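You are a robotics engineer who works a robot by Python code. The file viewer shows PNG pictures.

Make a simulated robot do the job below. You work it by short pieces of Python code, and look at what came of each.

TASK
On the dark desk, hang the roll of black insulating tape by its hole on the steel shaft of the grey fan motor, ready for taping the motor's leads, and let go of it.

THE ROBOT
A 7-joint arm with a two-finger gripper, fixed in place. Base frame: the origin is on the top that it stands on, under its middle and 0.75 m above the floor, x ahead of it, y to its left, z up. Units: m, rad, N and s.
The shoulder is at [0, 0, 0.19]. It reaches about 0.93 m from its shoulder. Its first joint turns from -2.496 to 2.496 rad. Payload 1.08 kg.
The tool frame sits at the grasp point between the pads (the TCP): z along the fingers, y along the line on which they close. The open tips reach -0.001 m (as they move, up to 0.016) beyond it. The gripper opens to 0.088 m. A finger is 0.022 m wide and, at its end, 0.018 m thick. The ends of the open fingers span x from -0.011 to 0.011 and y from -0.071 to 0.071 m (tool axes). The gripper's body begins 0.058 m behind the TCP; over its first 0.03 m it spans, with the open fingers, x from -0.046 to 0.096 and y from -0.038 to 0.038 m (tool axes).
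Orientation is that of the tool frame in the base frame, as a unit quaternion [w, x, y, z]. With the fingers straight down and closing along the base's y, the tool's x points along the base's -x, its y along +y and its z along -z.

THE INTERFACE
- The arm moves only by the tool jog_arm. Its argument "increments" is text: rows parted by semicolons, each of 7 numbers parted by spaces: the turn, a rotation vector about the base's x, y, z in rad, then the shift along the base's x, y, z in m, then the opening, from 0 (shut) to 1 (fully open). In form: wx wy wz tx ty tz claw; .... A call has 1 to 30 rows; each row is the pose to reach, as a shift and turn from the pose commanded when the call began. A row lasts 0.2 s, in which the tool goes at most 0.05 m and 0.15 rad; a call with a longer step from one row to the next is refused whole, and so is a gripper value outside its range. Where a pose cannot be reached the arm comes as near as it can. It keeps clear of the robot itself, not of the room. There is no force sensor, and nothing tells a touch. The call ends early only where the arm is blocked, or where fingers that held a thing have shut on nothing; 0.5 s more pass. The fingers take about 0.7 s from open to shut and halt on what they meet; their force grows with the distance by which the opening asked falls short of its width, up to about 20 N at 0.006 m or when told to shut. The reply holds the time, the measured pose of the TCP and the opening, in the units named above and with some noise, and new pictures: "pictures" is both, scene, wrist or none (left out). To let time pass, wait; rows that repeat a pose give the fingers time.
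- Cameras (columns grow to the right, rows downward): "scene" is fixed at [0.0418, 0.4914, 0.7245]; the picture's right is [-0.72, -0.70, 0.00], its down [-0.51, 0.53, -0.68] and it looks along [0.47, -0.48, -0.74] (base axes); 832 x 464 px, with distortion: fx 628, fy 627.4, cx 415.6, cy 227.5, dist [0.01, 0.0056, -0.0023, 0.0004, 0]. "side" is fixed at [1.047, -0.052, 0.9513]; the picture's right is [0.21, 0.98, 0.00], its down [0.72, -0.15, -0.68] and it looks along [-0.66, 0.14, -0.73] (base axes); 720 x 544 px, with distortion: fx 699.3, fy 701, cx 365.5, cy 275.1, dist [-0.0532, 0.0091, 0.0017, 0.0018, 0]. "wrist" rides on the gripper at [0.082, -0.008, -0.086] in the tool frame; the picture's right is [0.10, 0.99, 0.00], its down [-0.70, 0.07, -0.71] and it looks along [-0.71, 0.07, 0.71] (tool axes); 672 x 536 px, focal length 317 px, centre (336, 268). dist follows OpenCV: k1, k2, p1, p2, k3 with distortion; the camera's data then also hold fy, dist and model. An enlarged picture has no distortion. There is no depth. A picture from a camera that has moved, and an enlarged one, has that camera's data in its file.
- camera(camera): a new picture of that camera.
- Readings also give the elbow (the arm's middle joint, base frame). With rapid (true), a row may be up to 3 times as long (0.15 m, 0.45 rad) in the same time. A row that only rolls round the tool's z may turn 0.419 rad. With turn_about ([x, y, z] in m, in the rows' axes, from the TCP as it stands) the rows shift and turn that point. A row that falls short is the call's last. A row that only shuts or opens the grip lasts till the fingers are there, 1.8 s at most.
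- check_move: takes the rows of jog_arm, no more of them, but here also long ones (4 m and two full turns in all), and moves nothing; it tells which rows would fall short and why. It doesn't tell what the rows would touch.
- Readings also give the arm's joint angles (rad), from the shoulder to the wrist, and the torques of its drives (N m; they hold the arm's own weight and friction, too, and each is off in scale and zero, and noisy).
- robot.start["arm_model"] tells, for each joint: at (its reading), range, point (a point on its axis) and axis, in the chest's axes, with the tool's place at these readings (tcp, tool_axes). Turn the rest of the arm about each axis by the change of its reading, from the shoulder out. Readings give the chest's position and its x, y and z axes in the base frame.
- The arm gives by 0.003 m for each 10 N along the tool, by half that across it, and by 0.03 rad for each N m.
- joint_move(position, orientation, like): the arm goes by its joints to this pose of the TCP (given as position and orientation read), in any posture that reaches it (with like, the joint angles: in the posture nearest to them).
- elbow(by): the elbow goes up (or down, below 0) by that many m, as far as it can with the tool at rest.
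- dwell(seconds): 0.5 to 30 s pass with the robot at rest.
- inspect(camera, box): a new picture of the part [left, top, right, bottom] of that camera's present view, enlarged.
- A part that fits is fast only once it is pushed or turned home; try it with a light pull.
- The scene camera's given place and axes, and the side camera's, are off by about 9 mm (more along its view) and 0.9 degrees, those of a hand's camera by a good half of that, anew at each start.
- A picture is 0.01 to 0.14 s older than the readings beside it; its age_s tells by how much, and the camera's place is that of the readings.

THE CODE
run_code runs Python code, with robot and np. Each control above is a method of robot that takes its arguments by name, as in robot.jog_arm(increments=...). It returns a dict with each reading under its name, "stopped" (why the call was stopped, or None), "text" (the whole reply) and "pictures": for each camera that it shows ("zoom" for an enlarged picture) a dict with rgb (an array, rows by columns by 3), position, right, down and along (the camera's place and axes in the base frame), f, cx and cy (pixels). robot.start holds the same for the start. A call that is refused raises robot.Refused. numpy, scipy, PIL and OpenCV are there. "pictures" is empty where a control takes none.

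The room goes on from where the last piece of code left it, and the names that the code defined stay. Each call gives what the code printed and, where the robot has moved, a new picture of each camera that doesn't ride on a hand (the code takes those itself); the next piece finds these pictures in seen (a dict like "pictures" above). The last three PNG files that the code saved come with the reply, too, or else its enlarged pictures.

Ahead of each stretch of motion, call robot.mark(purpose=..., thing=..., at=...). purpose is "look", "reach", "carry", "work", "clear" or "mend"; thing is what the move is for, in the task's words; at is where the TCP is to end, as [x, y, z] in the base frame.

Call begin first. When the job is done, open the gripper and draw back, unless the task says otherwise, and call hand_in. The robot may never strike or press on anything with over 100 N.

Request:
begin()

```text
The code runs in /workdir/runs/start0.
t: 0.0
position: [0.533, 0.1609, 0.2543]
orientation: [0.0, 0.001, 1.0, 0.0]
opening: 0.0882
joint angles: [-0.286, 0.368, -0.005, 0.094, 0.005, 0.553, 0.295]
joint torques: [-0.6, -10.76, -0.03, -1.49, 0.04, -0.07, -0.06]
elbow: [0.3511, 0.1056, 0.4884]
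chest position: [-0.0001, 0.0001, 0.2748]
chest axes: [[1.0, -0.0004, 0.0], [0.0004, 1.0, 0.0], [0.0, 0.0, 1.0]]
at 0 s; pictures: scene, side
```

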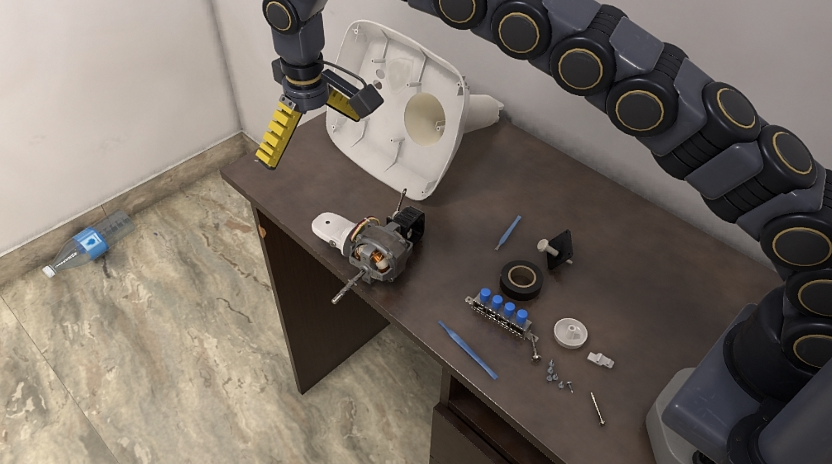

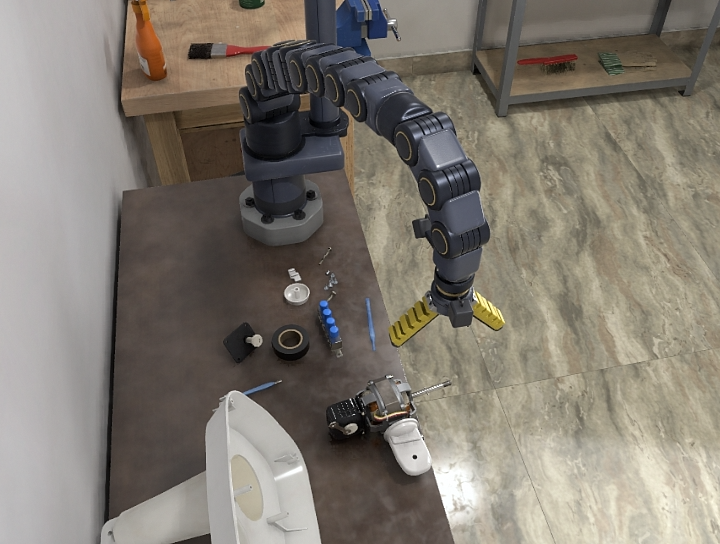

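```python
print(robot.start.keys())
print(robot.start['text'])
print(robot.start['arm_model'])
for k,v in robot.start['pictures'].items():
    print(k,{a:b for a,b in v.items() if a!='rgb'})
from PIL import Image
Z={}
def zoom(cam,box,name):
    r=robot.inspect(camera=cam,box=box)
    p=r['pictures']['zoom']
    Image.fromarray(p['rgb']).save(name+'.png')
    Z[name]=p
    print(name,p['rgb'].shape,{a:b for a,b in p.items() if a!='rgb'})
    return p
zoom('scene',[300,170,460,320],'sm')
zoom('side',[315,350,475,490],'dm')
r=robot.camera(camera='wrist')
p=r['pictures']['wrist'];Z['w0']=p
Image.fromarray(p['rgb']).save('w0.png')
print({a:b for a,b in p.items() if a!='rgb'})
```

```text
dict_keys(['stopped', 'text', 't', 'position', 'orientation', 'opening', 'joint angles', 'joint torques', 'elbow', 'chest position', 'chest axes', 'pictures', 'arm_model'])
t: 0.0
position: [0.533, 0.1609, 0.2543]
orientation: [0.0, 0.001, 1.0, 0.0]
opening: 0.0882
joint angles: [-0.286, 0.368, -0.005, 0.094, 0.005, 0.553, 0.295]
joint torques: [-0.6, -10.76, -0.03, -1.49, 0.04, -0.07, -0.06]
elbow: [0.3511, 0.1056, 0.4884]
chest position: [-0.0001, 0.0001, 0.2748]
chest axes: [[1.0, -0.0004, 0.0], [0.0004, 1.0, 0.0], [0.0, 0.0, 1.0]]
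{'at': [-0.28571, 0.36757, -0.00506, 0.09425, 0.00454, 0.55397, 0.29566], 'range': [[-2.46091, 2.46091], [-0.41888, 0.64577], [-0.62832, 0.62832], [-0.29671, 0.64577], [-2.86234, 2.86234], [-0.68068, 0.68068], [-3.00197, 3.00197]], 'point': [[0.0, 0.0, -0.085], [0.0554, 0.0163, 0.0939], [0.1513, 0.0448, 0.1445], [0.3534, 0.1064, 0.216], [0.4068, 0.1227, 0.2211], [0.5341, 0.1614, 0.1533], [0.5341, 0.1614, 0.0933]], 'axis': [[0.0, 0.0, -1.0], [-0.8455, 2.8784, 0.0], [0.8654, 0.2542, -1.7851], [-1.1619, 3.8275, -0.0182], [0.9528, 0.2897, 0.0909], [-0.8726, 2.8703, 0.0001], [-0.0003, -0.0001, -1.0]], 'slides': [False, False, False, False, False, False, False], 'tcp': [0.534, 0.1613, -0.0216], 'tool_axes': [[-1.0, 0.0005, 0.0003], [0.0005, 1.0, -0.0001], [-0.0003, -0.0001, -1.0]]}
scene {'position': array([0.0418, 0.4914, 0.7245]), 'right': array([-0.7157, -0.6984,  0.    ]), 'down': array([-0.5138,  0.5266, -0.6773]), 'along': array([ 0.473 , -0.4847, -0.7358]), 'f': 628.0, 'cx': 415.6, 'cy': 227.5, 'fy': 627.4, 'dist': array([ 0.01  ,  0.0056, -0.0023,  0.0004,  0.    ]), 'model': 'radial', 'age_s': 0.1}
wrist {'position': array([0.4534, 0.1521, 0.3395]), 'right': array([-1.023e-01,  9.948e-01,  1.000e-04]), 'down': array([0.7016, 0.0722, 0.7089]), 'along': array([ 0.7051,  0.0726, -0.7053]), 'f': 317.0, 'cx': 336.0, 'cy': 268.0, 'age_s': 0.107}
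side {'position': array([ 1.047 , -0.052 ,  0.9513]), 'right': array([0.2063, 0.9785, 0.    ]), 'down': array([ 0.7179, -0.1514, -0.6794]), 'along': array([-0.6648,  0.1402, -0.7337]), 'f': 699.3, 'cx': 365.5, 'cy': 275.1, 'fy': 701.0, 'dist': array([-0.0532,  0.0091,  0.0017,  0.0018,  0.    ]), 'model': 'radial', 'age_s': 0.099}
sm (461, 832, 3) {'position': array([0.0418, 0.4914, 0.7245]), 'right': array([-0.7157, -0.6984,  0.    ]), 'down': array([-0.5138,  0.5266, -0.6773]), 'along': array([ 0.473 , -0.4847, -0.7358]), 'f': 1926.3, 'cx': 525.2, 'cy': 176.4, 'age_s': 0.1}
dm (546, 720, 3) {'position': array([ 1.047 , -0.052 ,  0.9513]), 'right': array([0.2063, 0.9785, 0.    ]), 'down': array([ 0.7179, -0.1514, -0.6794]), 'along': array([-0.6648,  0.1402, -0.7337]), 'f': 2719.5, 'cx': 245.1, 'cy': -290.6, 'age_s': 0.099}
{'position': array([0.4534, 0.1521, 0.3395]), 'right': array([-1.023e-01,  9.948e-01,  1.000e-04]), 'down': array([0.7016, 0.0722, 0.7089]), 'along': array([ 0.7051,  0.0726, -0.7053]), 'f': 317.0, 'cx': 336.0, 'cy': 268.0, 'age_s': 0.107}
at 0 s; pictures: sm.png, dm.png, w0.png
```

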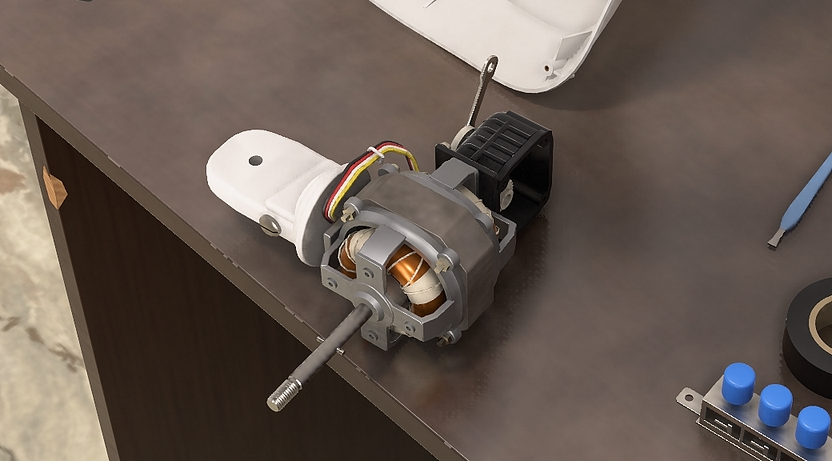

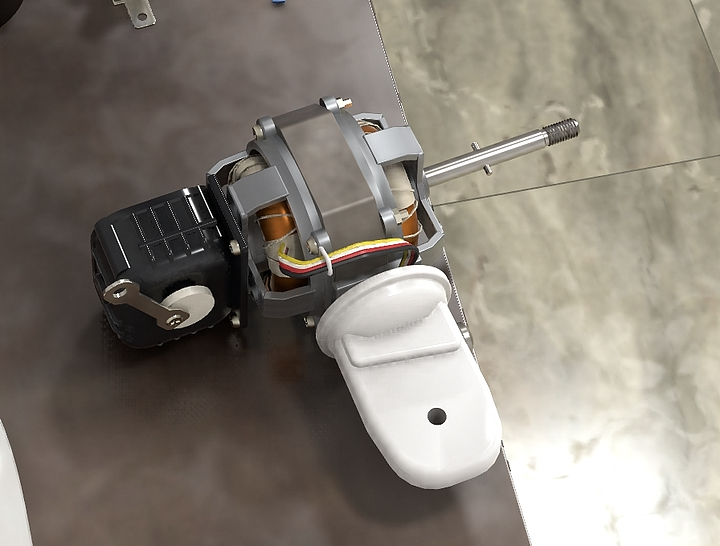

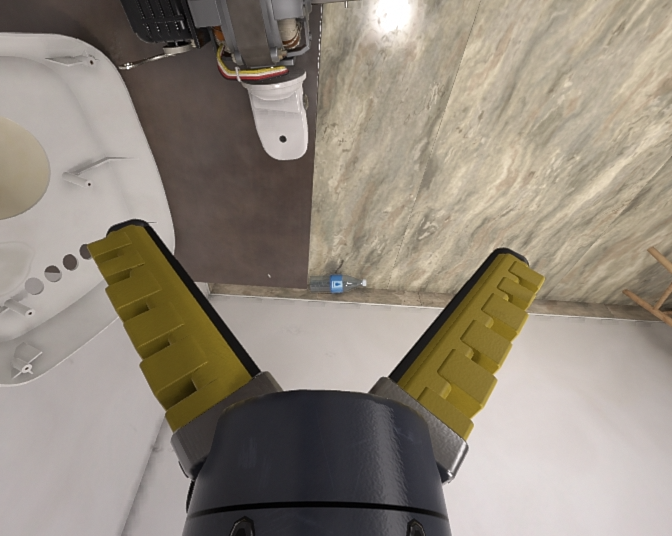

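```python
zoom('scene',[460,225,600,345],'st')
zoom('side',[215,285,355,385],'dt')
zoom('scene',[240,40,400,180],'sg')
```

```text
st (461, 832, 3) {'position': array([0.0418, 0.4914, 0.7245]), 'right': array([-0.7157, -0.6984,  0.    ]), 'down': array([-0.5138,  0.5266, -0.6773]), 'along': array([ 0.473 , -0.4847, -0.7358]), 'f': 2407.9, 'cx': -22.4, 'cy': 9.4, 'age_s': 0.1}
dt (546, 720, 3) {'position': array([ 1.047 , -0.052 ,  0.9513]), 'right': array([0.2063, 0.9785, 0.    ]), 'down': array([ 0.7179, -0.1514, -0.6794]), 'along': array([-0.6648,  0.1402, -0.7337]), 'f': 3579.1, 'cx': 773.6, 'cy': -33.4, 'age_s': 0.099}
sg (461, 832, 3) {'position': array([0.0418, 0.4914, 0.7245]), 'right': array([-0.7157, -0.6984,  0.    ]), 'down': array([-0.5138,  0.5266, -0.6773]), 'along': array([ 0.473 , -0.4847, -0.7358]), 'f': 2070.9, 'cx': 730.8, 'cy': 616.9, 'age_s': 0.1}
at 0 s; pictures: st.png, dt.png, sg.png
```

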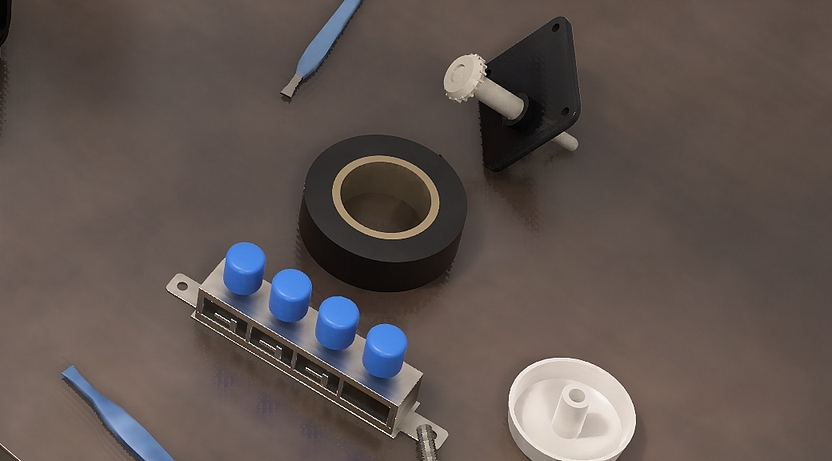

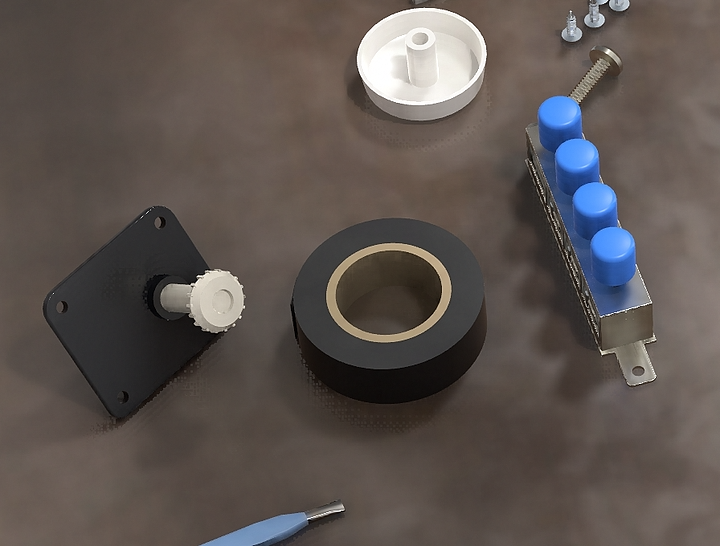

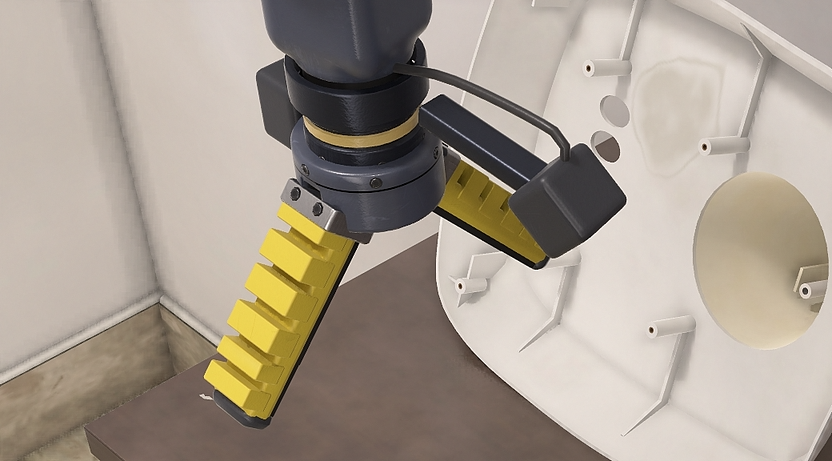

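```python
def ray(p,uv):
    d=p['along']+p['right']*(uv[0]-p['cx'])/p['f']+p['down']*(uv[1]-p['cy'])/p.get('fy',p['f'])
    return np.array(p['position']),d/np.linalg.norm(d)
def tri(*obs):
    A=np.zeros((3,3));b=np.zeros(3);rs=[]
    for p,uv in obs:
        o,d=ray(p,uv);M=np.eye(3)-np.outer(d,d);A+=M;b+=M@o;rs.append((o,M))
    x=np.linalg.solve(A,b)
    return x,[round(float(np.linalg.norm(M@(x-o))),4) for o,M in rs]
def onz(p,uv,z):
    o,d=ray(p,uv);return o+d*(z-o[2])/d[2]
def proj(p,x):
    v=np.array(x)-p['position'];z=v@p['along']
    return np.stack([p['cx']+p['f']*(v@p['right'])/z,p['cy']+p.get('fy',p['f'])*(v@p['down'])/z],-1)
np.set_printoptions(precision=4,suppress=True)
pairs={'tip':(('sm',(274,405)),('dm',(578,126))),
'thread start':(('sm',(295,383)),('dm',(546,136))),
'pin':(('sm',(331,346)),('dm',(482,158))),
'whitehole':(('sm',(256,160)),('dm',(437,416))),
'link':(('sm',(491,66)),('dm',(119,292))),
'tape top':(('st',(385.5,197)),('dt',(388.5,292))),
'gear':(('st',(459,74)),('dt',(222,301))),
'knob':(('st',(576,395)),('dt',(420,38))),
'tab':(('st',(182,286)),('dt',(638,371))),
'blue1':(('st',(245,256)),('dt',(613,243))),
'blue4':(('st',(386,338)),('dt',(559,111))),
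'spudtip':(('st',(286,97)),('dt',(343,505))),
'hole1':(('st',(556,27)),('dt',(62,307))),
'hole2':(('st',(565,111)),('dt',(160,222))),
}
for k,(a,b) in pairs.items():
    print(k,*tri((Z[a[0]],a[1]),(Z[b[0]],b[1])))
print(tri((Z['sm'],(256,160)),(Z['w0'],(283,139))),tri((Z['dm'],(437,416)),(Z['w0'],(283,139))))
zoom('side',[375,255,525,365],'dg')
zoom('side',[225,150,345,260],'db')
zoom('scene',[620,330,832,464],'sb')
```

```text
tip [0.4683 0.2092 0.034 ] [0.0023, 0.0023]
thread start [0.4705 0.1951 0.0344] [0.0022, 0.0022]
pin [0.475  0.1685 0.0329] [0.0033, 0.0033]
whitehole [0.5833 0.1208 0.0383] [0.0028, 0.0028]
link [0.5262 0.0139 0.0675] [0.0038, 0.0038]
tape top [ 0.3201 -0.0218  0.0145] [0.0068, 0.0068]
gear [ 0.3288 -0.0749  0.0345] [0.0071, 0.0071]
knob [0.2167 0.0042 0.0193] [0.0075, 0.0075]
tab [ 0.3551  0.0538 -0.0022] [0.0058, 0.0058]
blue1 [0.3311 0.051  0.0361] [0.0058, 0.0058]
blue4 [0.2731 0.0436 0.0367] [0.0065, 0.0065]
spudtip [ 0.3871 -0.0471 -0.004 ] [0.0065, 0.0065]
hole1 [ 0.3181 -0.1253  0.0303] [0.0077, 0.0077]
hole2 [ 0.2903 -0.0912  0.0312] [0.0077, 0.0077]
(array([0.5941, 0.1143, 0.0235]), [0.0022, 0.0022]) (array([0.584 , 0.1165, 0.0431]), [0.0011, 0.0011])
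dg (546, 720, 3) {'position': array([ 1.047 , -0.052 ,  0.9513]), 'right': array([0.2063, 0.9785, 0.    ]), 'down': array([ 0.7179, -0.1514, -0.6794]), 'along': array([-0.6648,  0.1402, -0.7337]), 'f': 3349.5, 'cx': -45.5, 'cy': 106.2, 'age_s': 0.099}
db (546, 720, 3) {'position': array([ 1.047 , -0.052 ,  0.9513]), 'right': array([0.2063, 0.9785, 0.    ]), 'down': array([ 0.7179, -0.1514, -0.6794]), 'along': array([-0.6648,  0.1402, -0.7337]), 'f': 3458.8, 'cx': 760.1, 'cy': 620.8, 'age_s': 0.099}
sb (461, 832, 3) {'position': array([0.0418, 0.4914, 0.7245]), 'right': array([-0.7157, -0.6984,  0.    ]), 'down': array([-0.5138,  0.5266, -0.6773]), 'along': array([ 0.473 , -0.4847, -0.7358]), 'f': 2158.8, 'cx': -643.5, 'cy': -353.1, 'age_s': 0.1}
at 0 s; pictures: dg.png, db.png, sb.png
```

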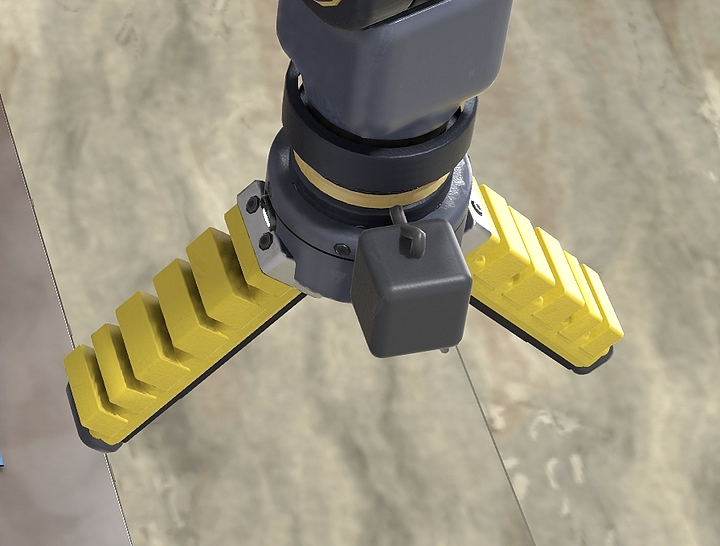

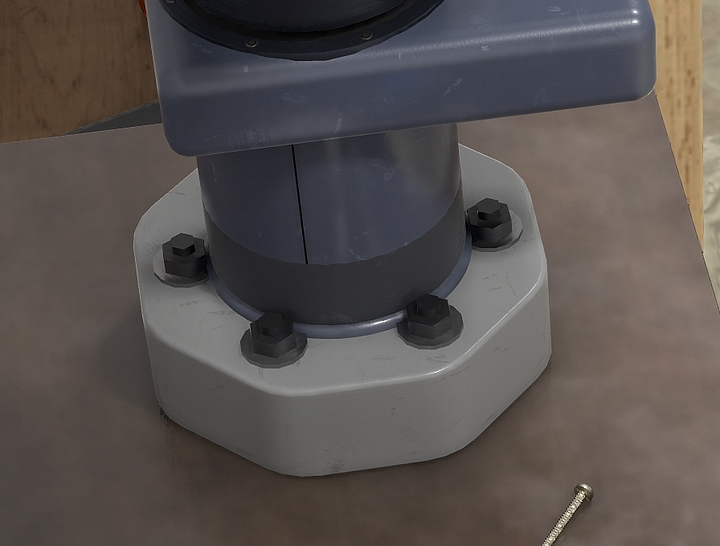

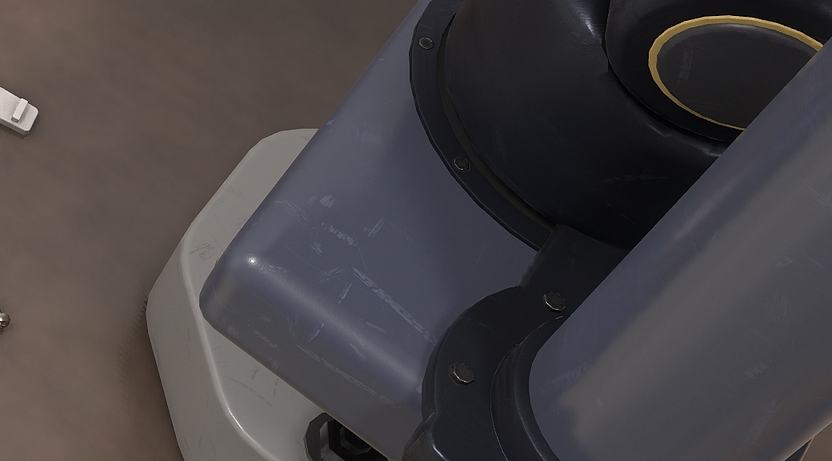

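```python
from scipy.spatial.transform import Rotation as Rot, Slerp
def q2R(q): return Rot.from_quat([q[1],q[2],q[3],q[0]])
P0=np.array(robot.start['position']);R0=q2R(robot.start['orientation'])
def frame(z,x):
    z=np.array(z,float);z/=np.linalg.norm(z);x=np.array(x,float);x-=z*(x@z);x/=np.linalg.norm(x)
    return Rot.from_matrix(np.stack([x,np.cross(z,x),z],1))
def rows(poses,P,R):
    return '; '.join(' '.join('%.5f'%v for v in [*(r*R.inv()).as_rotvec(),*(np.array(p)-P),c]) for p,r,c in poses)
Rg=frame([0,0,-1],[0,-1,0])
u=np.array([-0.16,0.987,0])
Rh=frame(-u,[0,0,1])
tip=np.array([0.468,0.209,0.036])
pl=[([0.32,-0.02,0.11],Rg,1),([0.32,-0.02,0.015],Rg,1),([0.32,-0.02,0.11],Rg,1),(tip+u*0.05+[0,0,0.07],Rh,1),(tip+u*0.04,Rh,1),(tip-u*0.03,Rh,1),(tip-u*0.03-[0,0,0.012],Rh,1),(tip+u*0.06-[0,0,0.012],Rh,1)]
r=robot.check_move(increments=rows(pl,P0,R0));print(r)
zoom('scene',[310,245,400,315],'ss')
zoom('side',[385,355,475,425],'ds')
for n,c in (('st',[(303,196),(467,200),(385,134),(385,262)]),('dt',[(292,292),(485,292),(388,218),(388,367)])):
    print([onz(Z[n],uv,0.019) for uv in c])
```

```text
{'stopped': None, 'text': 'would fall short: row 4, 5, 6, 7, 8 (row 4: joint 6 at its end (1 is at the shoulder); short by 0.069 m and 0.384 rad; no clear posture reaches the last pose from here)', 'would fall short': 'row 4, 5, 6, 7, 8 (row 4: joint 6 at its end (1 is at the shoulder); short by 0.069 m and 0.384 rad; no clear posture reaches the last pose from here)', 'pictures': {}}
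ss (461, 832, 3) {'position': array([0.0418, 0.4914, 0.7245]), 'right': array([-0.7157, -0.6984,  0.    ]), 'down': array([-0.5138,  0.5266, -0.6773]), 'along': array([ 0.473 , -0.4847, -0.7358]), 'f': 4124.6, 'cx': 814.1, 'cy': -115.1, 'age_s': 0.1}
ds (546, 720, 3) {'position': array([ 1.047 , -0.052 ,  0.9513]), 'right': array([0.2063, 0.9785, 0.    ]), 'down': array([ 0.7179, -0.1514, -0.6794]), 'along': array([-0.6648,  0.1402, -0.7337]), 'f': 5448.9, 'cx': -143.4, 'cy': -621.0, 'age_s': 0.099}
[array([0.3429, 0.0097, 0.019 ]), array([ 0.2982, -0.0314,  0.019 ]), array([ 0.3395, -0.0354,  0.019 ]), array([0.3024, 0.0126, 0.019 ])]
[array([ 0.3118, -0.0581,  0.019 ]), array([0.3248, 0.0037, 0.019 ]), array([ 0.2875, -0.0232,  0.019 ]), array([ 0.3484, -0.0315,  0.019 ])]
at 0 s; pictures: scene, side, ss.png, ds.png
```

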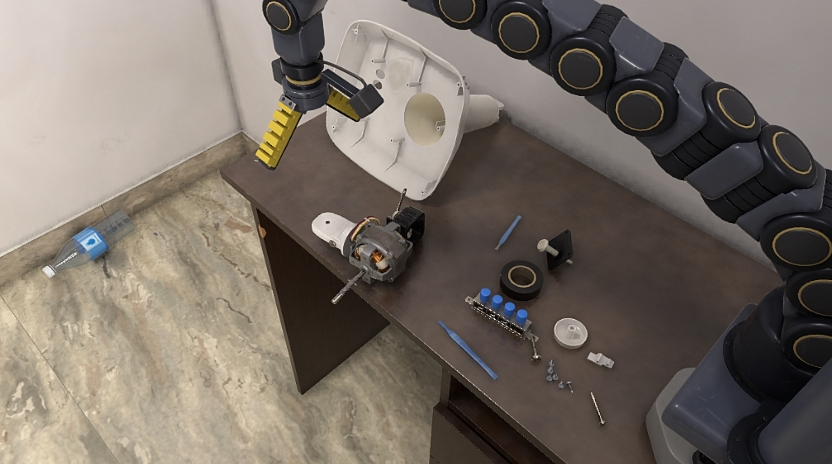

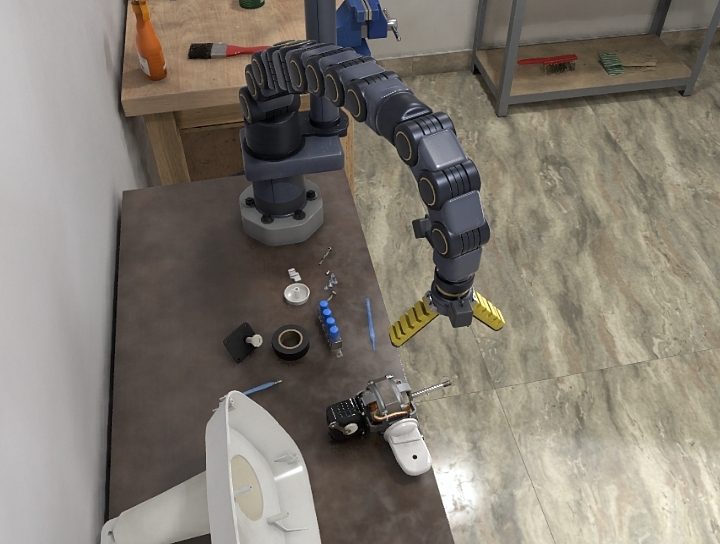

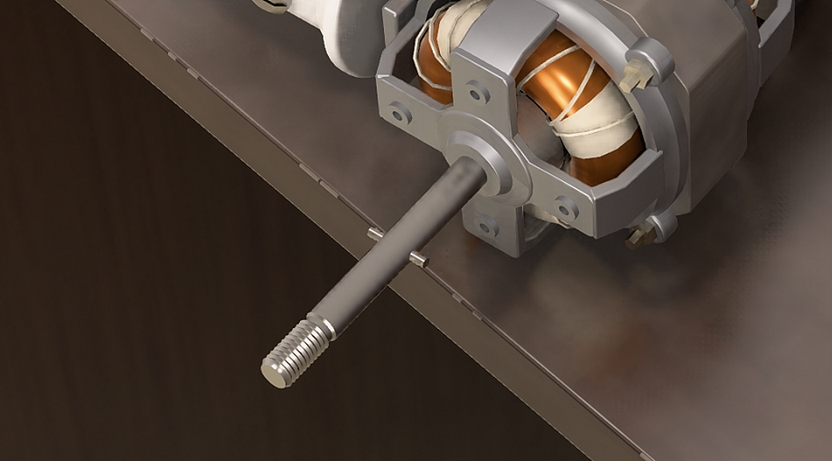

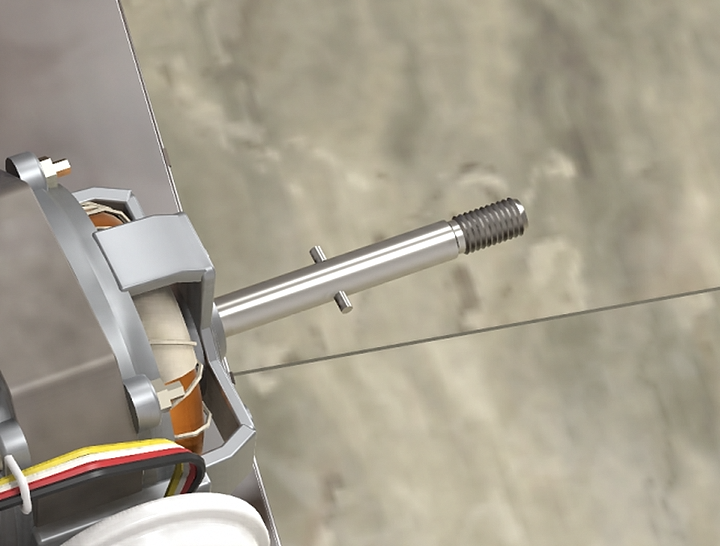

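```python
def chk(pl,P=None,R=None):
    r=robot.check_move(increments=rows(pl,P0 if P is None else P,R0 if R is None else R));return r['text']
for a in (10,20,30,40,50):
  for az in (0,15,30):
    uu=Rot.from_euler('z',az,degrees=True).apply(u)
    zz=-uu*np.cos(np.radians(a))+np.array([0,0,-1])*np.sin(np.radians(a))
    Rh=frame(zz,[0,0,1])
    pl=[([0.32,-0.02,0.11],Rg,1),(tip+u*0.03+[0,0,0.05],Rh,1),(tip+u*0.03,Rh,1),(tip-u*0.025,Rh,1),(tip-u*0.025-[0,0,0.012],Rh,1),(tip-u*0.025-[0,0,0.012]-zz*0.06,Rh,1)]
    print(a,az,chk(pl))
```

```text
10 0 would fall short: row 2, 3, 4, 5, 6 (row 2: joint 6 at its end (1 is at the shoulder); short by 0.046 m and 0.227 rad; no clear posture reaches the last pose from here; it does with the tool turned by [0.017, -0.087, 0.524] rad about the base axes)
10 15 would fall short: row 2, 3, 4, 5, 6 (row 2: joint 2, 6 at its end (1 is at the shoulder); short by 0.006 m and 0.035 rad; no clear posture reaches the last pose from here; it does with the tool turned by [0.017, -0.035, 0.262] rad about the base axes)
10 30 every row is in reach
20 0 would fall short: row 2, 3, 4, 5, 6 (row 2: joint 6 at its end (1 is at the shoulder); short by 0.031 m and 0.122 rad; no clear posture reaches the last pose from here; it does with the tool turned by [0.192, -0.035, 0.175] rad about the base axes)
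20 15 would fall short: row 3 (row 3: joint 2 at its end (1 is at the shoulder); short by 0.018 m and 0.0 rad; another posture of the arm reaches the last pose)
20 30 every row is in reach
30 0 would fall short: row 2, 3, 4, 5, 6 (row 2: joint 6 at its end (1 is at the shoulder); short by 0.013 m and 0.052 rad; no clear posture reaches the last pose from here; it does with the tool turned by [0.017, -0.122, 0.227] rad about the base axes)
30 15 every row is in reach
30 30 every row is in reach
40 0 would fall short: row 3 (row 3: joint 2, 6 at its end (1 is at the shoulder); short by 0.019 m and 0.0 rad; another posture of the arm reaches the last pose)
40 15 every row is in reach
40 30 every row is in reach
50 0 every row is in reach
50 15 every row is in reach
50 30 every row is in reach
at 0 s; pictures: scene, side
```

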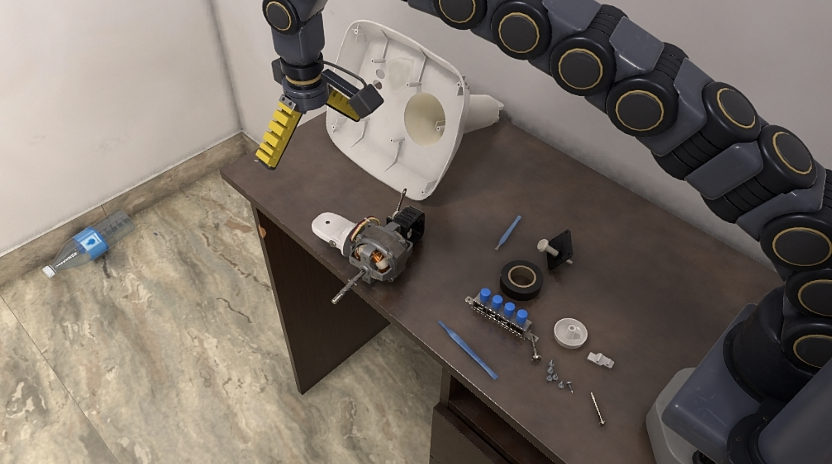

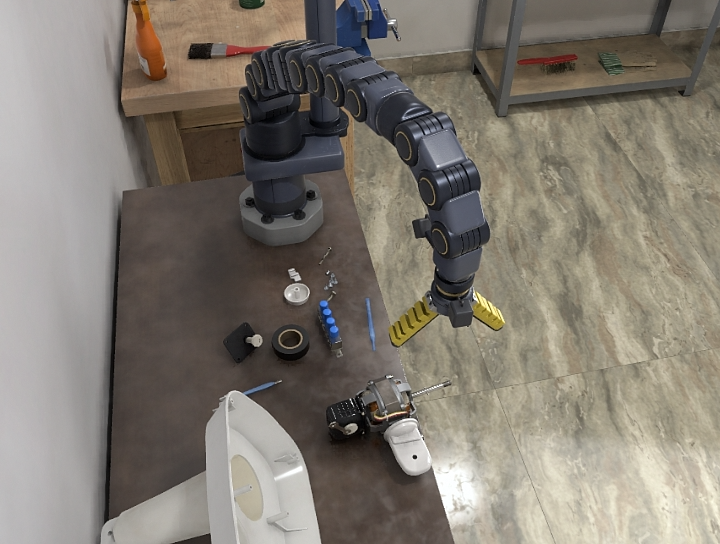

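```python
zoom('wrist',[110,0,370,180],'wm')
zoom('scene',[490,222,590,305],'st2')
zoom('side',[215,305,325,375],'dt2')
```

```text
wm (536, 672, 3) {'position': array([0.4534, 0.1521, 0.3395]), 'right': array([-0.1023,  0.9948,  0.0001]), 'down': array([0.7016, 0.0722, 0.7089]), 'along': array([ 0.7051,  0.0726, -0.7053]), 'f': 819.2, 'cx': 584.1, 'cy': 692.7, 'age_s': 0.107}
st2 (461, 832, 3) {'position': array([0.0418, 0.4914, 0.7245]), 'right': array([-0.7157, -0.6984,  0.    ]), 'down': array([-0.5138,  0.5266, -0.6773]), 'along': array([ 0.473 , -0.4847, -0.7358]), 'f': 3481.6, 'cx': -273.2, 'cy': 30.1, 'age_s': 0.1}
dt2 (546, 720, 3) {'position': array([ 1.047 , -0.052 ,  0.9513]), 'right': array([0.2063, 0.9785, 0.    ]), 'down': array([ 0.7179, -0.1514, -0.6794]), 'along': array([-0.6648,  0.1402, -0.7337]), 'f': 4550.5, 'cx': 983.6, 'cy': -149.3, 'age_s': 0.099}
at 0 s; pictures: wm.png, st2.png, dt2.png
```

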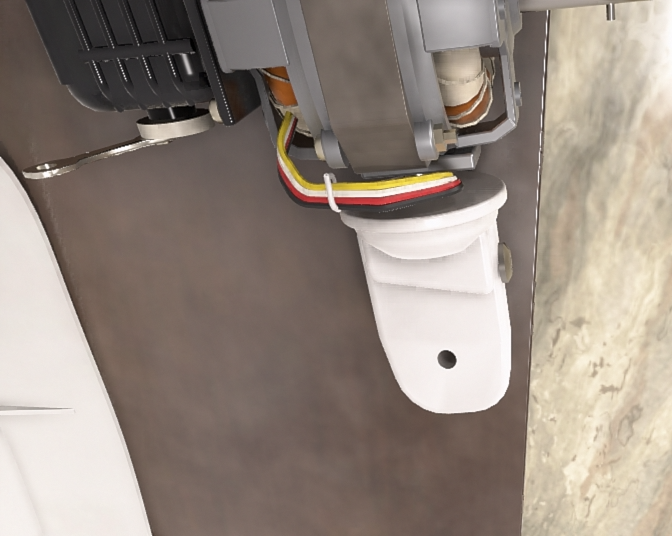

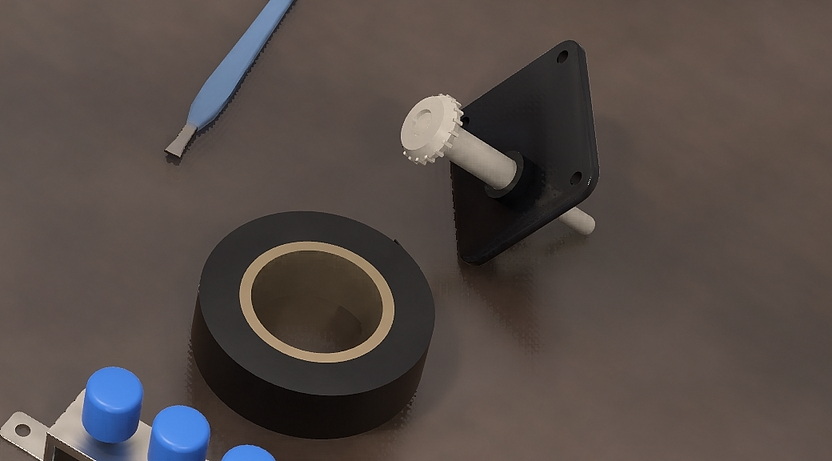

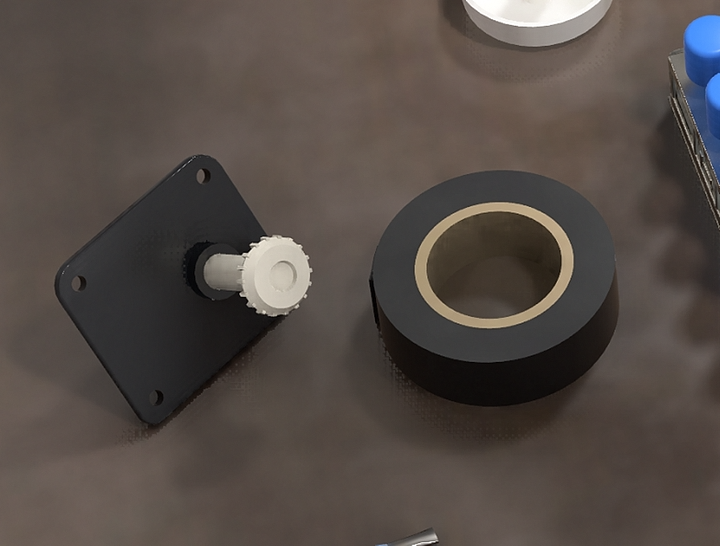

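```python
zoom('scene',[240,80,340,180],'sg2')
zoom('wrist',[60,200,300,440],'wl')
zoom('wrist',[360,220,600,460],'wr')
```

```text
sg2 (461, 832, 3) {'position': array([0.0418, 0.4914, 0.7245]), 'right': array([-0.7157, -0.6984,  0.    ]), 'down': array([-0.5138,  0.5266, -0.6773]), 'along': array([ 0.473 , -0.4847, -0.7358]), 'f': 2897.4, 'cx': 994.8, 'cy': 679.3, 'age_s': 0.1}
wl (536, 672, 3) {'position': array([0.4534, 0.1521, 0.3395]), 'right': array([-0.1023,  0.9948,  0.0001]), 'down': array([0.7016, 0.0722, 0.7089]), 'along': array([ 0.7051,  0.0726, -0.7053]), 'f': 707.9, 'cx': 684.4, 'cy': 151.9, 'age_s': 0.107}
wr (536, 672, 3) {'position': array([0.4534, 0.1521, 0.3395]), 'right': array([-0.1023,  0.9948,  0.0001]), 'down': array([0.7016, 0.0722, 0.7089]), 'along': array([ 0.7051,  0.0726, -0.7053]), 'f': 707.9, 'cx': 14.4, 'cy': 107.2, 'age_s': 0.107}
at 0 s; pictures: sg2.png, wl.png, wr.png
```

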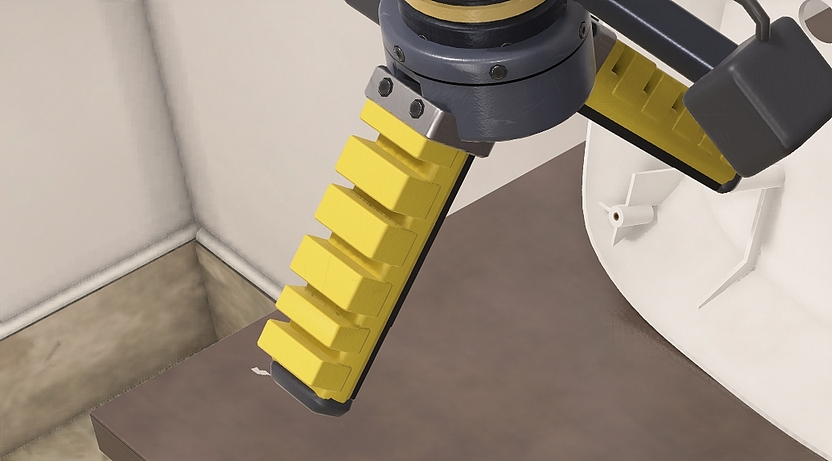

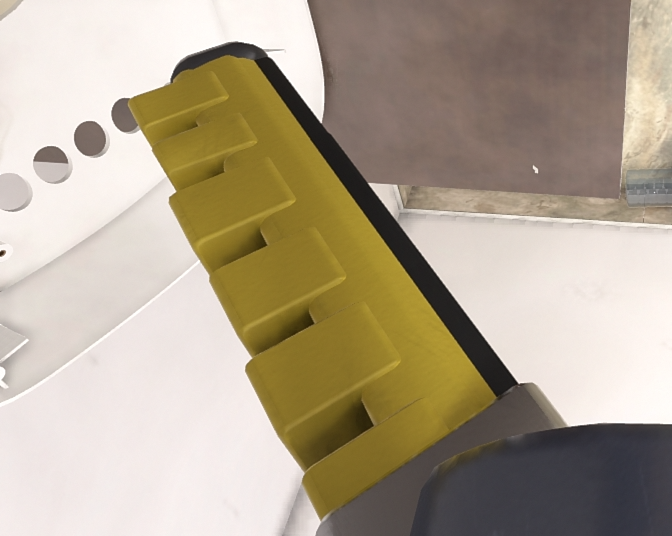

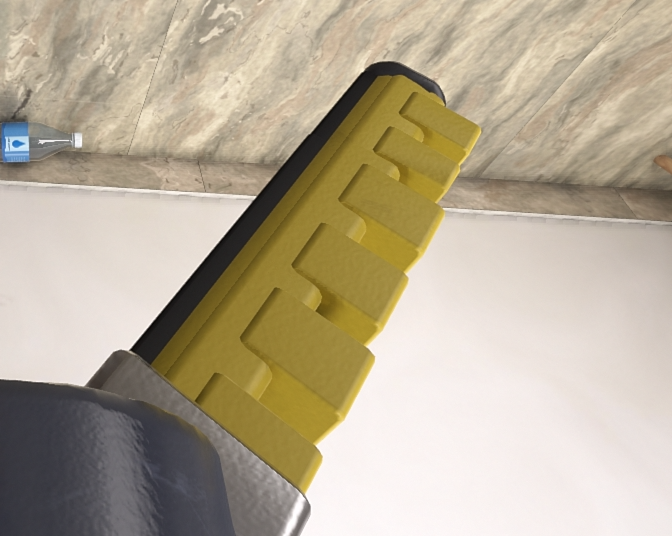

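```python
from scipy.optimize import least_squares
camof={k:('scene' if k[0]=='s' else 'side' if k[0]=='d' else 'wrist') for k in Z}
toolof={k:(P0,R0) for k in Z}
CI={'scene':0,'side':1,'wrist':2}
def corr(name,C):
    p=Z[name];c=C[CI[camof[name]]]
    M=np.stack([p['right'],p['down'],p['along']],1)
    U,_,V=np.linalg.svd(M);M=U@V
    M2=M@Rot.from_rotvec(c[3:]).as_matrix()
    return dict(position=p['position']+M@c[:3],right=M2[:,0],down=M2[:,1],along=M2[:,2],f=p['f'],cx=p['cx'],cy=p['cy'])
F={'tip':[('ss',(275,372)),('ds',(523,216))],
'thread':[('ss',(320,328)),('ds',(455,238))],
'pinA':[('ss',(371,232)),('ds',(346,308)),('wm',(611,18))],
'pinB':[('ss',(426,262)),('ds',(315,249))],
'whitehole':[('sm',(256,160)),('dm',(437,416)),('wm',(447,359))],
'link':[('sm',(491,66)),('dm',(119,292)),('wm',(42,168))],
'tape':[('st2',(316.5,301.5)),('dt2',(494.5,264.5))],
'gear':[('st2',(423,121)),('dt2',(282,276))],
'hole1':[('st2',(562,56)),('dt2',(78,284))],
'hole2':[('st2',(576,178)),('dt2',(203,176))],
'hole3':[('st2',(465,121)),('dt2',(156,398))],
'scratch':[('sg2',(260,371)),('wl',(535,169))],
'corner':[('sg2',(90,413)),('wl',(619,198))],
'skirt':[('sg2',(197,235)),('wl',(400,212))]}
for k in ('knob','tab','blue1','blue4','spudtip'): F[k]=list(pairs[k])
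ZC={'scratch':(0,0.0005),'corner':(0,0.0005),'tab':(0.001,0.001),'spudtip':(0.002,0.0015)}
FG=[('wr',(480,128),(1,1)),('wl',(129,101),(1,-1)),('sg2',(312,385),(1,1)),('sg2',(258,343),(-1,1)),('dg',(623,334),(-1,1)),('dg',(65,358),(1,-1)),('dg',(80,403),(-1,-1))]
BB=[((182,243),-90),((268,322),-30),((428,304),30),((488,206),90)]
OC=[((160,412),-67.5),((290,476),-22.5),((455,455),22.5),((551,365),67.5)]
def BA(verbose=True):
    keys=list(F)
    x0=np.concatenate([np.zeros(18),[0.011,0.07,-0.015],[0.065,0.06,0.09]]+[tri(*[(Z[n],uv) for n,uv in F[k]])[0] for k in keys])
    def res(x):
        C=x[:18].reshape(3,6);r=[]
        cams={n:corr(n,C) for n in Z if n in camof}
        for i,s in enumerate((1,1,0.6)):
            r+=list(C[i,:3]/(s*np.array([0.005,0.005,0.008])))+list(C[i,3:]/(s*0.009))
        for j,k in enumerate(keys):
            X=x[24+3*j:27+3*j]
            for n,uv in F[k]: r+=list((proj(cams[n],X)-uv)/1.5)
            if k in ZC: r.append((X[2]-ZC[k][0])/ZC[k][1])
        for n,uv,s in FG:
            P,R=toolof[n]
            r+=list((proj(cams[n],P+R.apply([s[0]*x[18],s[1]*x[19],x[20]]))-uv)/3.5)
        for uv,a in BB: r+=list((proj(cams['db'],[x[21]*np.cos(np.radians(a)),x[21]*np.sin(np.radians(a)),x[22]])-uv)/2)
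        for uv,a in OC: r+=list((proj(cams['db'],[x[23]*np.cos(np.radians(a)),x[23]*np.sin(np.radians(a)),0])-uv)/6)
        return np.array(r)
    s=least_squares(res,x0,x_scale=0.01,loss='soft_l1')
    cov=np.linalg.inv(s.jac.T@s.jac);sd=np.sqrt(np.diag(cov))
    C=s.x[:18].reshape(3,6);X={k:s.x[24+3*j:27+3*j] for j,k in enumerate(keys)}
    if verbose:
        print('cost',s.cost,len(s.fun));print(C);print(s.x[18:24])
        for j,k in enumerate(keys): print(k,X[k],sd[24+3*j:27+3*j],[np.round(proj(corr(n,C),X[k])-uv,1).tolist() for n,uv in F[k]])
    return C,X
C,X=BA()
```

```text
cost 18.26041953911224 134
[[ 0.0014 -0.0023 -0.0143  0.0042  0.0027 -0.0148]
 [-0.0003  0.0018  0.0083  0.      0.0018 -0.0068]
 [ 0.003   0.0009 -0.     -0.0004  0.007   0.0041]]
[ 0.0102  0.0719 -0.0143  0.0599  0.0568  0.0842]
tip [0.4689 0.2078 0.0363] [0.0008 0.0009 0.0012] [[-2.2, 0.3], [-1.9, -0.3]]
thread [0.471  0.1934 0.0359] [0.0008 0.0008 0.0012] [[-1.0, 0.2], [-0.9, -0.2]]
pinA [0.4827 0.1684 0.0358] [0.0008 0.0008 0.0012] [[1.3, -0.5], [1.8, 0.5], [-0.1, -0.4]]
pinB [0.4682 0.1657 0.0361] [0.0008 0.0008 0.0011] [[0.6, -0.1], [0.5, 0.2]]
whitehole [0.584  0.1207 0.043 ] [0.001  0.001  0.0014] [[0.1, 0.2], [0.9, -0.0], [-0.9, -0.0]]
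link [0.528  0.013  0.0736] [0.0008 0.001  0.0013] [[0.1, -0.2], [-1.4, -0.5], [0.9, 0.2]]
tape [ 0.3212 -0.024   0.0188] [0.0012 0.0008 0.0011] [[0.2, -0.1], [0.2, 0.1]]
gear [ 0.331  -0.0771  0.0403] [0.0013 0.0009 0.0011] [[-0.6, 0.3], [-0.5, -0.3]]
hole1 [ 0.3203 -0.1271  0.0362] [0.0014 0.0011 0.0012] [[0.3, -0.1], [0.2, 0.2]]
hole2 [ 0.2919 -0.0936  0.0361] [0.0014 0.0009 0.0012] [[0.1, -0.1], [0.1, 0.1]]
hole3 [ 0.3369 -0.113   0.0069] [0.0014 0.0011 0.0012] [[-0.7, 0.3], [-0.6, -0.3]]
scratch [0.8216 0.0914 0.    ] [0.003  0.002  0.0005] [[0.1, 0.6], [-0.3, 1.0]]
corner [0.8466 0.151  0.    ] [0.0032 0.0019 0.0005] [[0.1, 0.4], [-0.2, 0.8]]
skirt [ 1.6689 -0.319  -0.6418] [0.0611 0.0305 0.0495] [[-0.1, -0.5], [0.4, -1.9]]
knob [0.2168 0.0008 0.0223] [0.0015 0.0007 0.0013] [[0.3, -0.1], [0.3, 0.2]]
tab [0.3556 0.0516 0.0012] [0.0011 0.0008 0.0009] [[0.5, -0.0], [0.3, 0.3]]
blue1 [0.3319 0.0485 0.0394] [0.0011 0.0007 0.0011] [[0.2, -0.1], [0.2, 0.1]]
blue4 [0.2735 0.0406 0.0395] [0.0013 0.0007 0.0011] [[0.4, -0.1], [0.3, 0.2]]
spudtip [ 0.3886 -0.0487  0.0015] [0.0012 0.001  0.0011] [[0.1, -0.2], [0.1, -0.1]]
at 0 s; pictures: none, as the robot has not moved
```

```python
K={n:corr(n,C) for n in Z}
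tc=X['tape']
for n,pts in (('st2',[(198,292),(435,312),(305,211),(325,395),(251,298),(383,304),(313,250),(320,353),(239,297),(394,305)]),('dt2',[(372,270),(616,260),(497,170),(490,362),(427,267),(561,262),(495,211),(492,318),(415,267),(574,262)])):
    print([round(float(np.linalg.norm(onz(K[n],uv,tc[2])-tc)),4) for uv in pts])
print('edge',[onz(K['ss'],uv,0) for uv in [(95,0),(380,238),(652,461)]],[onz(K['ds'],uv,0) for uv in [(119,0),(180,210)]])
def totool(x,P=P0,R=R0): return R.inv().apply(x-P)
def onplane(p,uv,q,n):
    o,d=ray(p,uv);return o+d*((q-o)@n)/(d@n)
# finger inner edge in the plane tool x=+0.010
for n,pts in (('wl',[(270,57),(330,132),(519,385),(240,41),(129,101),(248,362)]),('wr',[(362,72),(312,135),(131,350),(385,60)])):
    print([totool(onplane(K[n],uv,P0+R0.apply([0.009,0,0]),R0.apply([1,0,0]))) for uv in pts])
# box on the other side
for a,b in (((258,70),(467,272)),((266,132),(462,345)),((266,132),(467,272))):
    x,e=tri((K['sg'],a),(K['dg'],b));print(totool(x),e)
pc=(X['pinA']+X['pinB'])/2;u=X['tip']-pc;print(np.linalg.norm(u));u/=np.linalg.norm(u);print(u)
print('root',onz(K['ss'],(472,172),0.036), 'edge of switch',onz(K['dt'],(602,353),0),onz(K['dt'],(525,163),0),onz(K['dt'],(602,315),0.02),onz(K['dt'],(652,303),0.02))
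print('plate low corner',onz(K['st2'],(470,264),0.001),onz(K['dt2'],(148,424),0.001))
print('spudger', onz(K['st2'],(200,110),0.003),onz(K['st2'],(280,0),0.003))
def graspR(a,az):
    e=np.array([np.cos(np.radians(az)),np.sin(np.radians(az)),0]);a=np.radians(a)
    return frame(e*np.sin(a)-np.array([0,0,np.cos(a)]),e)
for a in (30,40):
  for az in range(0,360,30):
    Rg=graspR(a,az);g=np.array([tc[0],tc[1],0.015])
    print(a,az,chk([(g+[0,0,0.08],Rg,1),(g,Rg,1)]))
```

```text
[0.0311, 0.0309, 0.031, 0.0306, 0.0172, 0.0174, 0.0175, 0.0171, 0.0204, 0.0203]
[0.0312, 0.0309, 0.0309, 0.0307, 0.0172, 0.0169, 0.0174, 0.017, 0.0203, 0.0202]
edge [array([0.6041, 0.1527, 0.    ]), array([ 0.503 ,  0.1517, -0.    ]), array([0.4159, 0.15  , 0.    ])] [array([0.3759, 0.1495, 0.    ]), array([0.4305, 0.1493, 0.    ])]
[array([ 0.009 , -0.0592, -0.0018]), array([ 0.009 , -0.0458, -0.0164]), array([ 0.009 , -0.0153, -0.0512]), array([ 0.009 , -0.0648,  0.0014]), array([ 0.009 , -0.073 , -0.0132]), array([ 0.009 , -0.0426, -0.05  ])]
[array([ 0.009 ,  0.0585, -0.002 ]), array([ 0.009 ,  0.0454, -0.0169]), array([ 0.009 ,  0.0145, -0.051 ]), array([0.009 , 0.0638, 0.0015])]
[-0.044   0.0099 -0.0925] [0.0004, 0.0004]
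[-0.0456  0.0107 -0.0674] [0.0001, 0.0001]
[-0.0324  0.0167 -0.0769] [0.0016, 0.0016]
0.04128181535746482
[-0.16    0.9871  0.0092]
root [0.4798 0.1424 0.036 ] edge of switch [0.3452 0.0414 0.    ] [0.2606 0.0293 0.    ] [0.345 0.042 0.02 ] [0.3434 0.0587 0.02  ]
plate low corner [ 0.307 -0.077  0.001] [ 0.3403 -0.1159  0.001 ]
spudger [ 0.3936 -0.0664  0.003 ] [ 0.4045 -0.1161  0.003 ]
30 0 would fall short: row 1, 2 (row 1: joint 4 at its end (1 is at the shoulder); short by 0.071 m and 0.681 rad; no clear posture reaches the last pose from here; it does with the tool turned by [-0.157, 0.192, -0.087] rad about the base axes)
30 30 would fall short: row 1, 2 (row 1: joint 4 at its end (1 is at the shoulder); short by 0.035 m and 0.262 rad; no clear posture reaches the last pose from here; it does with the tool turned by [0.192, 0.122, 0.14] rad about the base axes)
30 60 every row is in reach
30 90 every row is in reach
30 120 every row is in reach
30 150 every row is in reach
30 180 every row is in reach
30 210 every row is in reach
30 240 every row is in reach
30 270 every row is in reach
30 300 every row is in reach
30 330 would fall short: row 1, 2 (row 1: joint 4 at its end (1 is at the shoulder); short by 0.037 m and 0.279 rad; no clear posture reaches the last pose from here; it does with the tool turned by [-0.227, -0.087, -0.087] rad about the base axes)
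40 0 would fall short: row 1, 2 (row 1: joint 4 at its end (1 is at the shoulder); short by 0.097 m and 0.925 rad; no clear posture reaches the last pose from here; it does with the tool turned by [0.401, 0.0, 0.332] rad about the base axes)
40 30 would fall short: row 1, 2 (row 1: joint 4 at its end (1 is at the shoulder); short by 0.052 m and 0.419 rad; no clear posture reaches the last pose from here; it does with the tool turned by [0.175, 0.105, 0.175] rad about the base axes)
40 60 every row is in reach
40 90 every row is in reach
40 120 every row is in reach
40 150 every row is in reach
40 180 every row is in reach
40 210 every row is in reach
40 240 every row is in reach
40 270 every row is in reach
40 300 every row is in reach
40 330 would fall short: row 1, 2 (row 1: joint 4 at its end (1 is at the shoulder); short by 0.049 m and 0.401 rad; no clear posture reaches the last pose from here; it does with the tool turned by [-0.209, -0.087, -0.122] rad about the base axes)
at 0 s; pictures: scene, side
```

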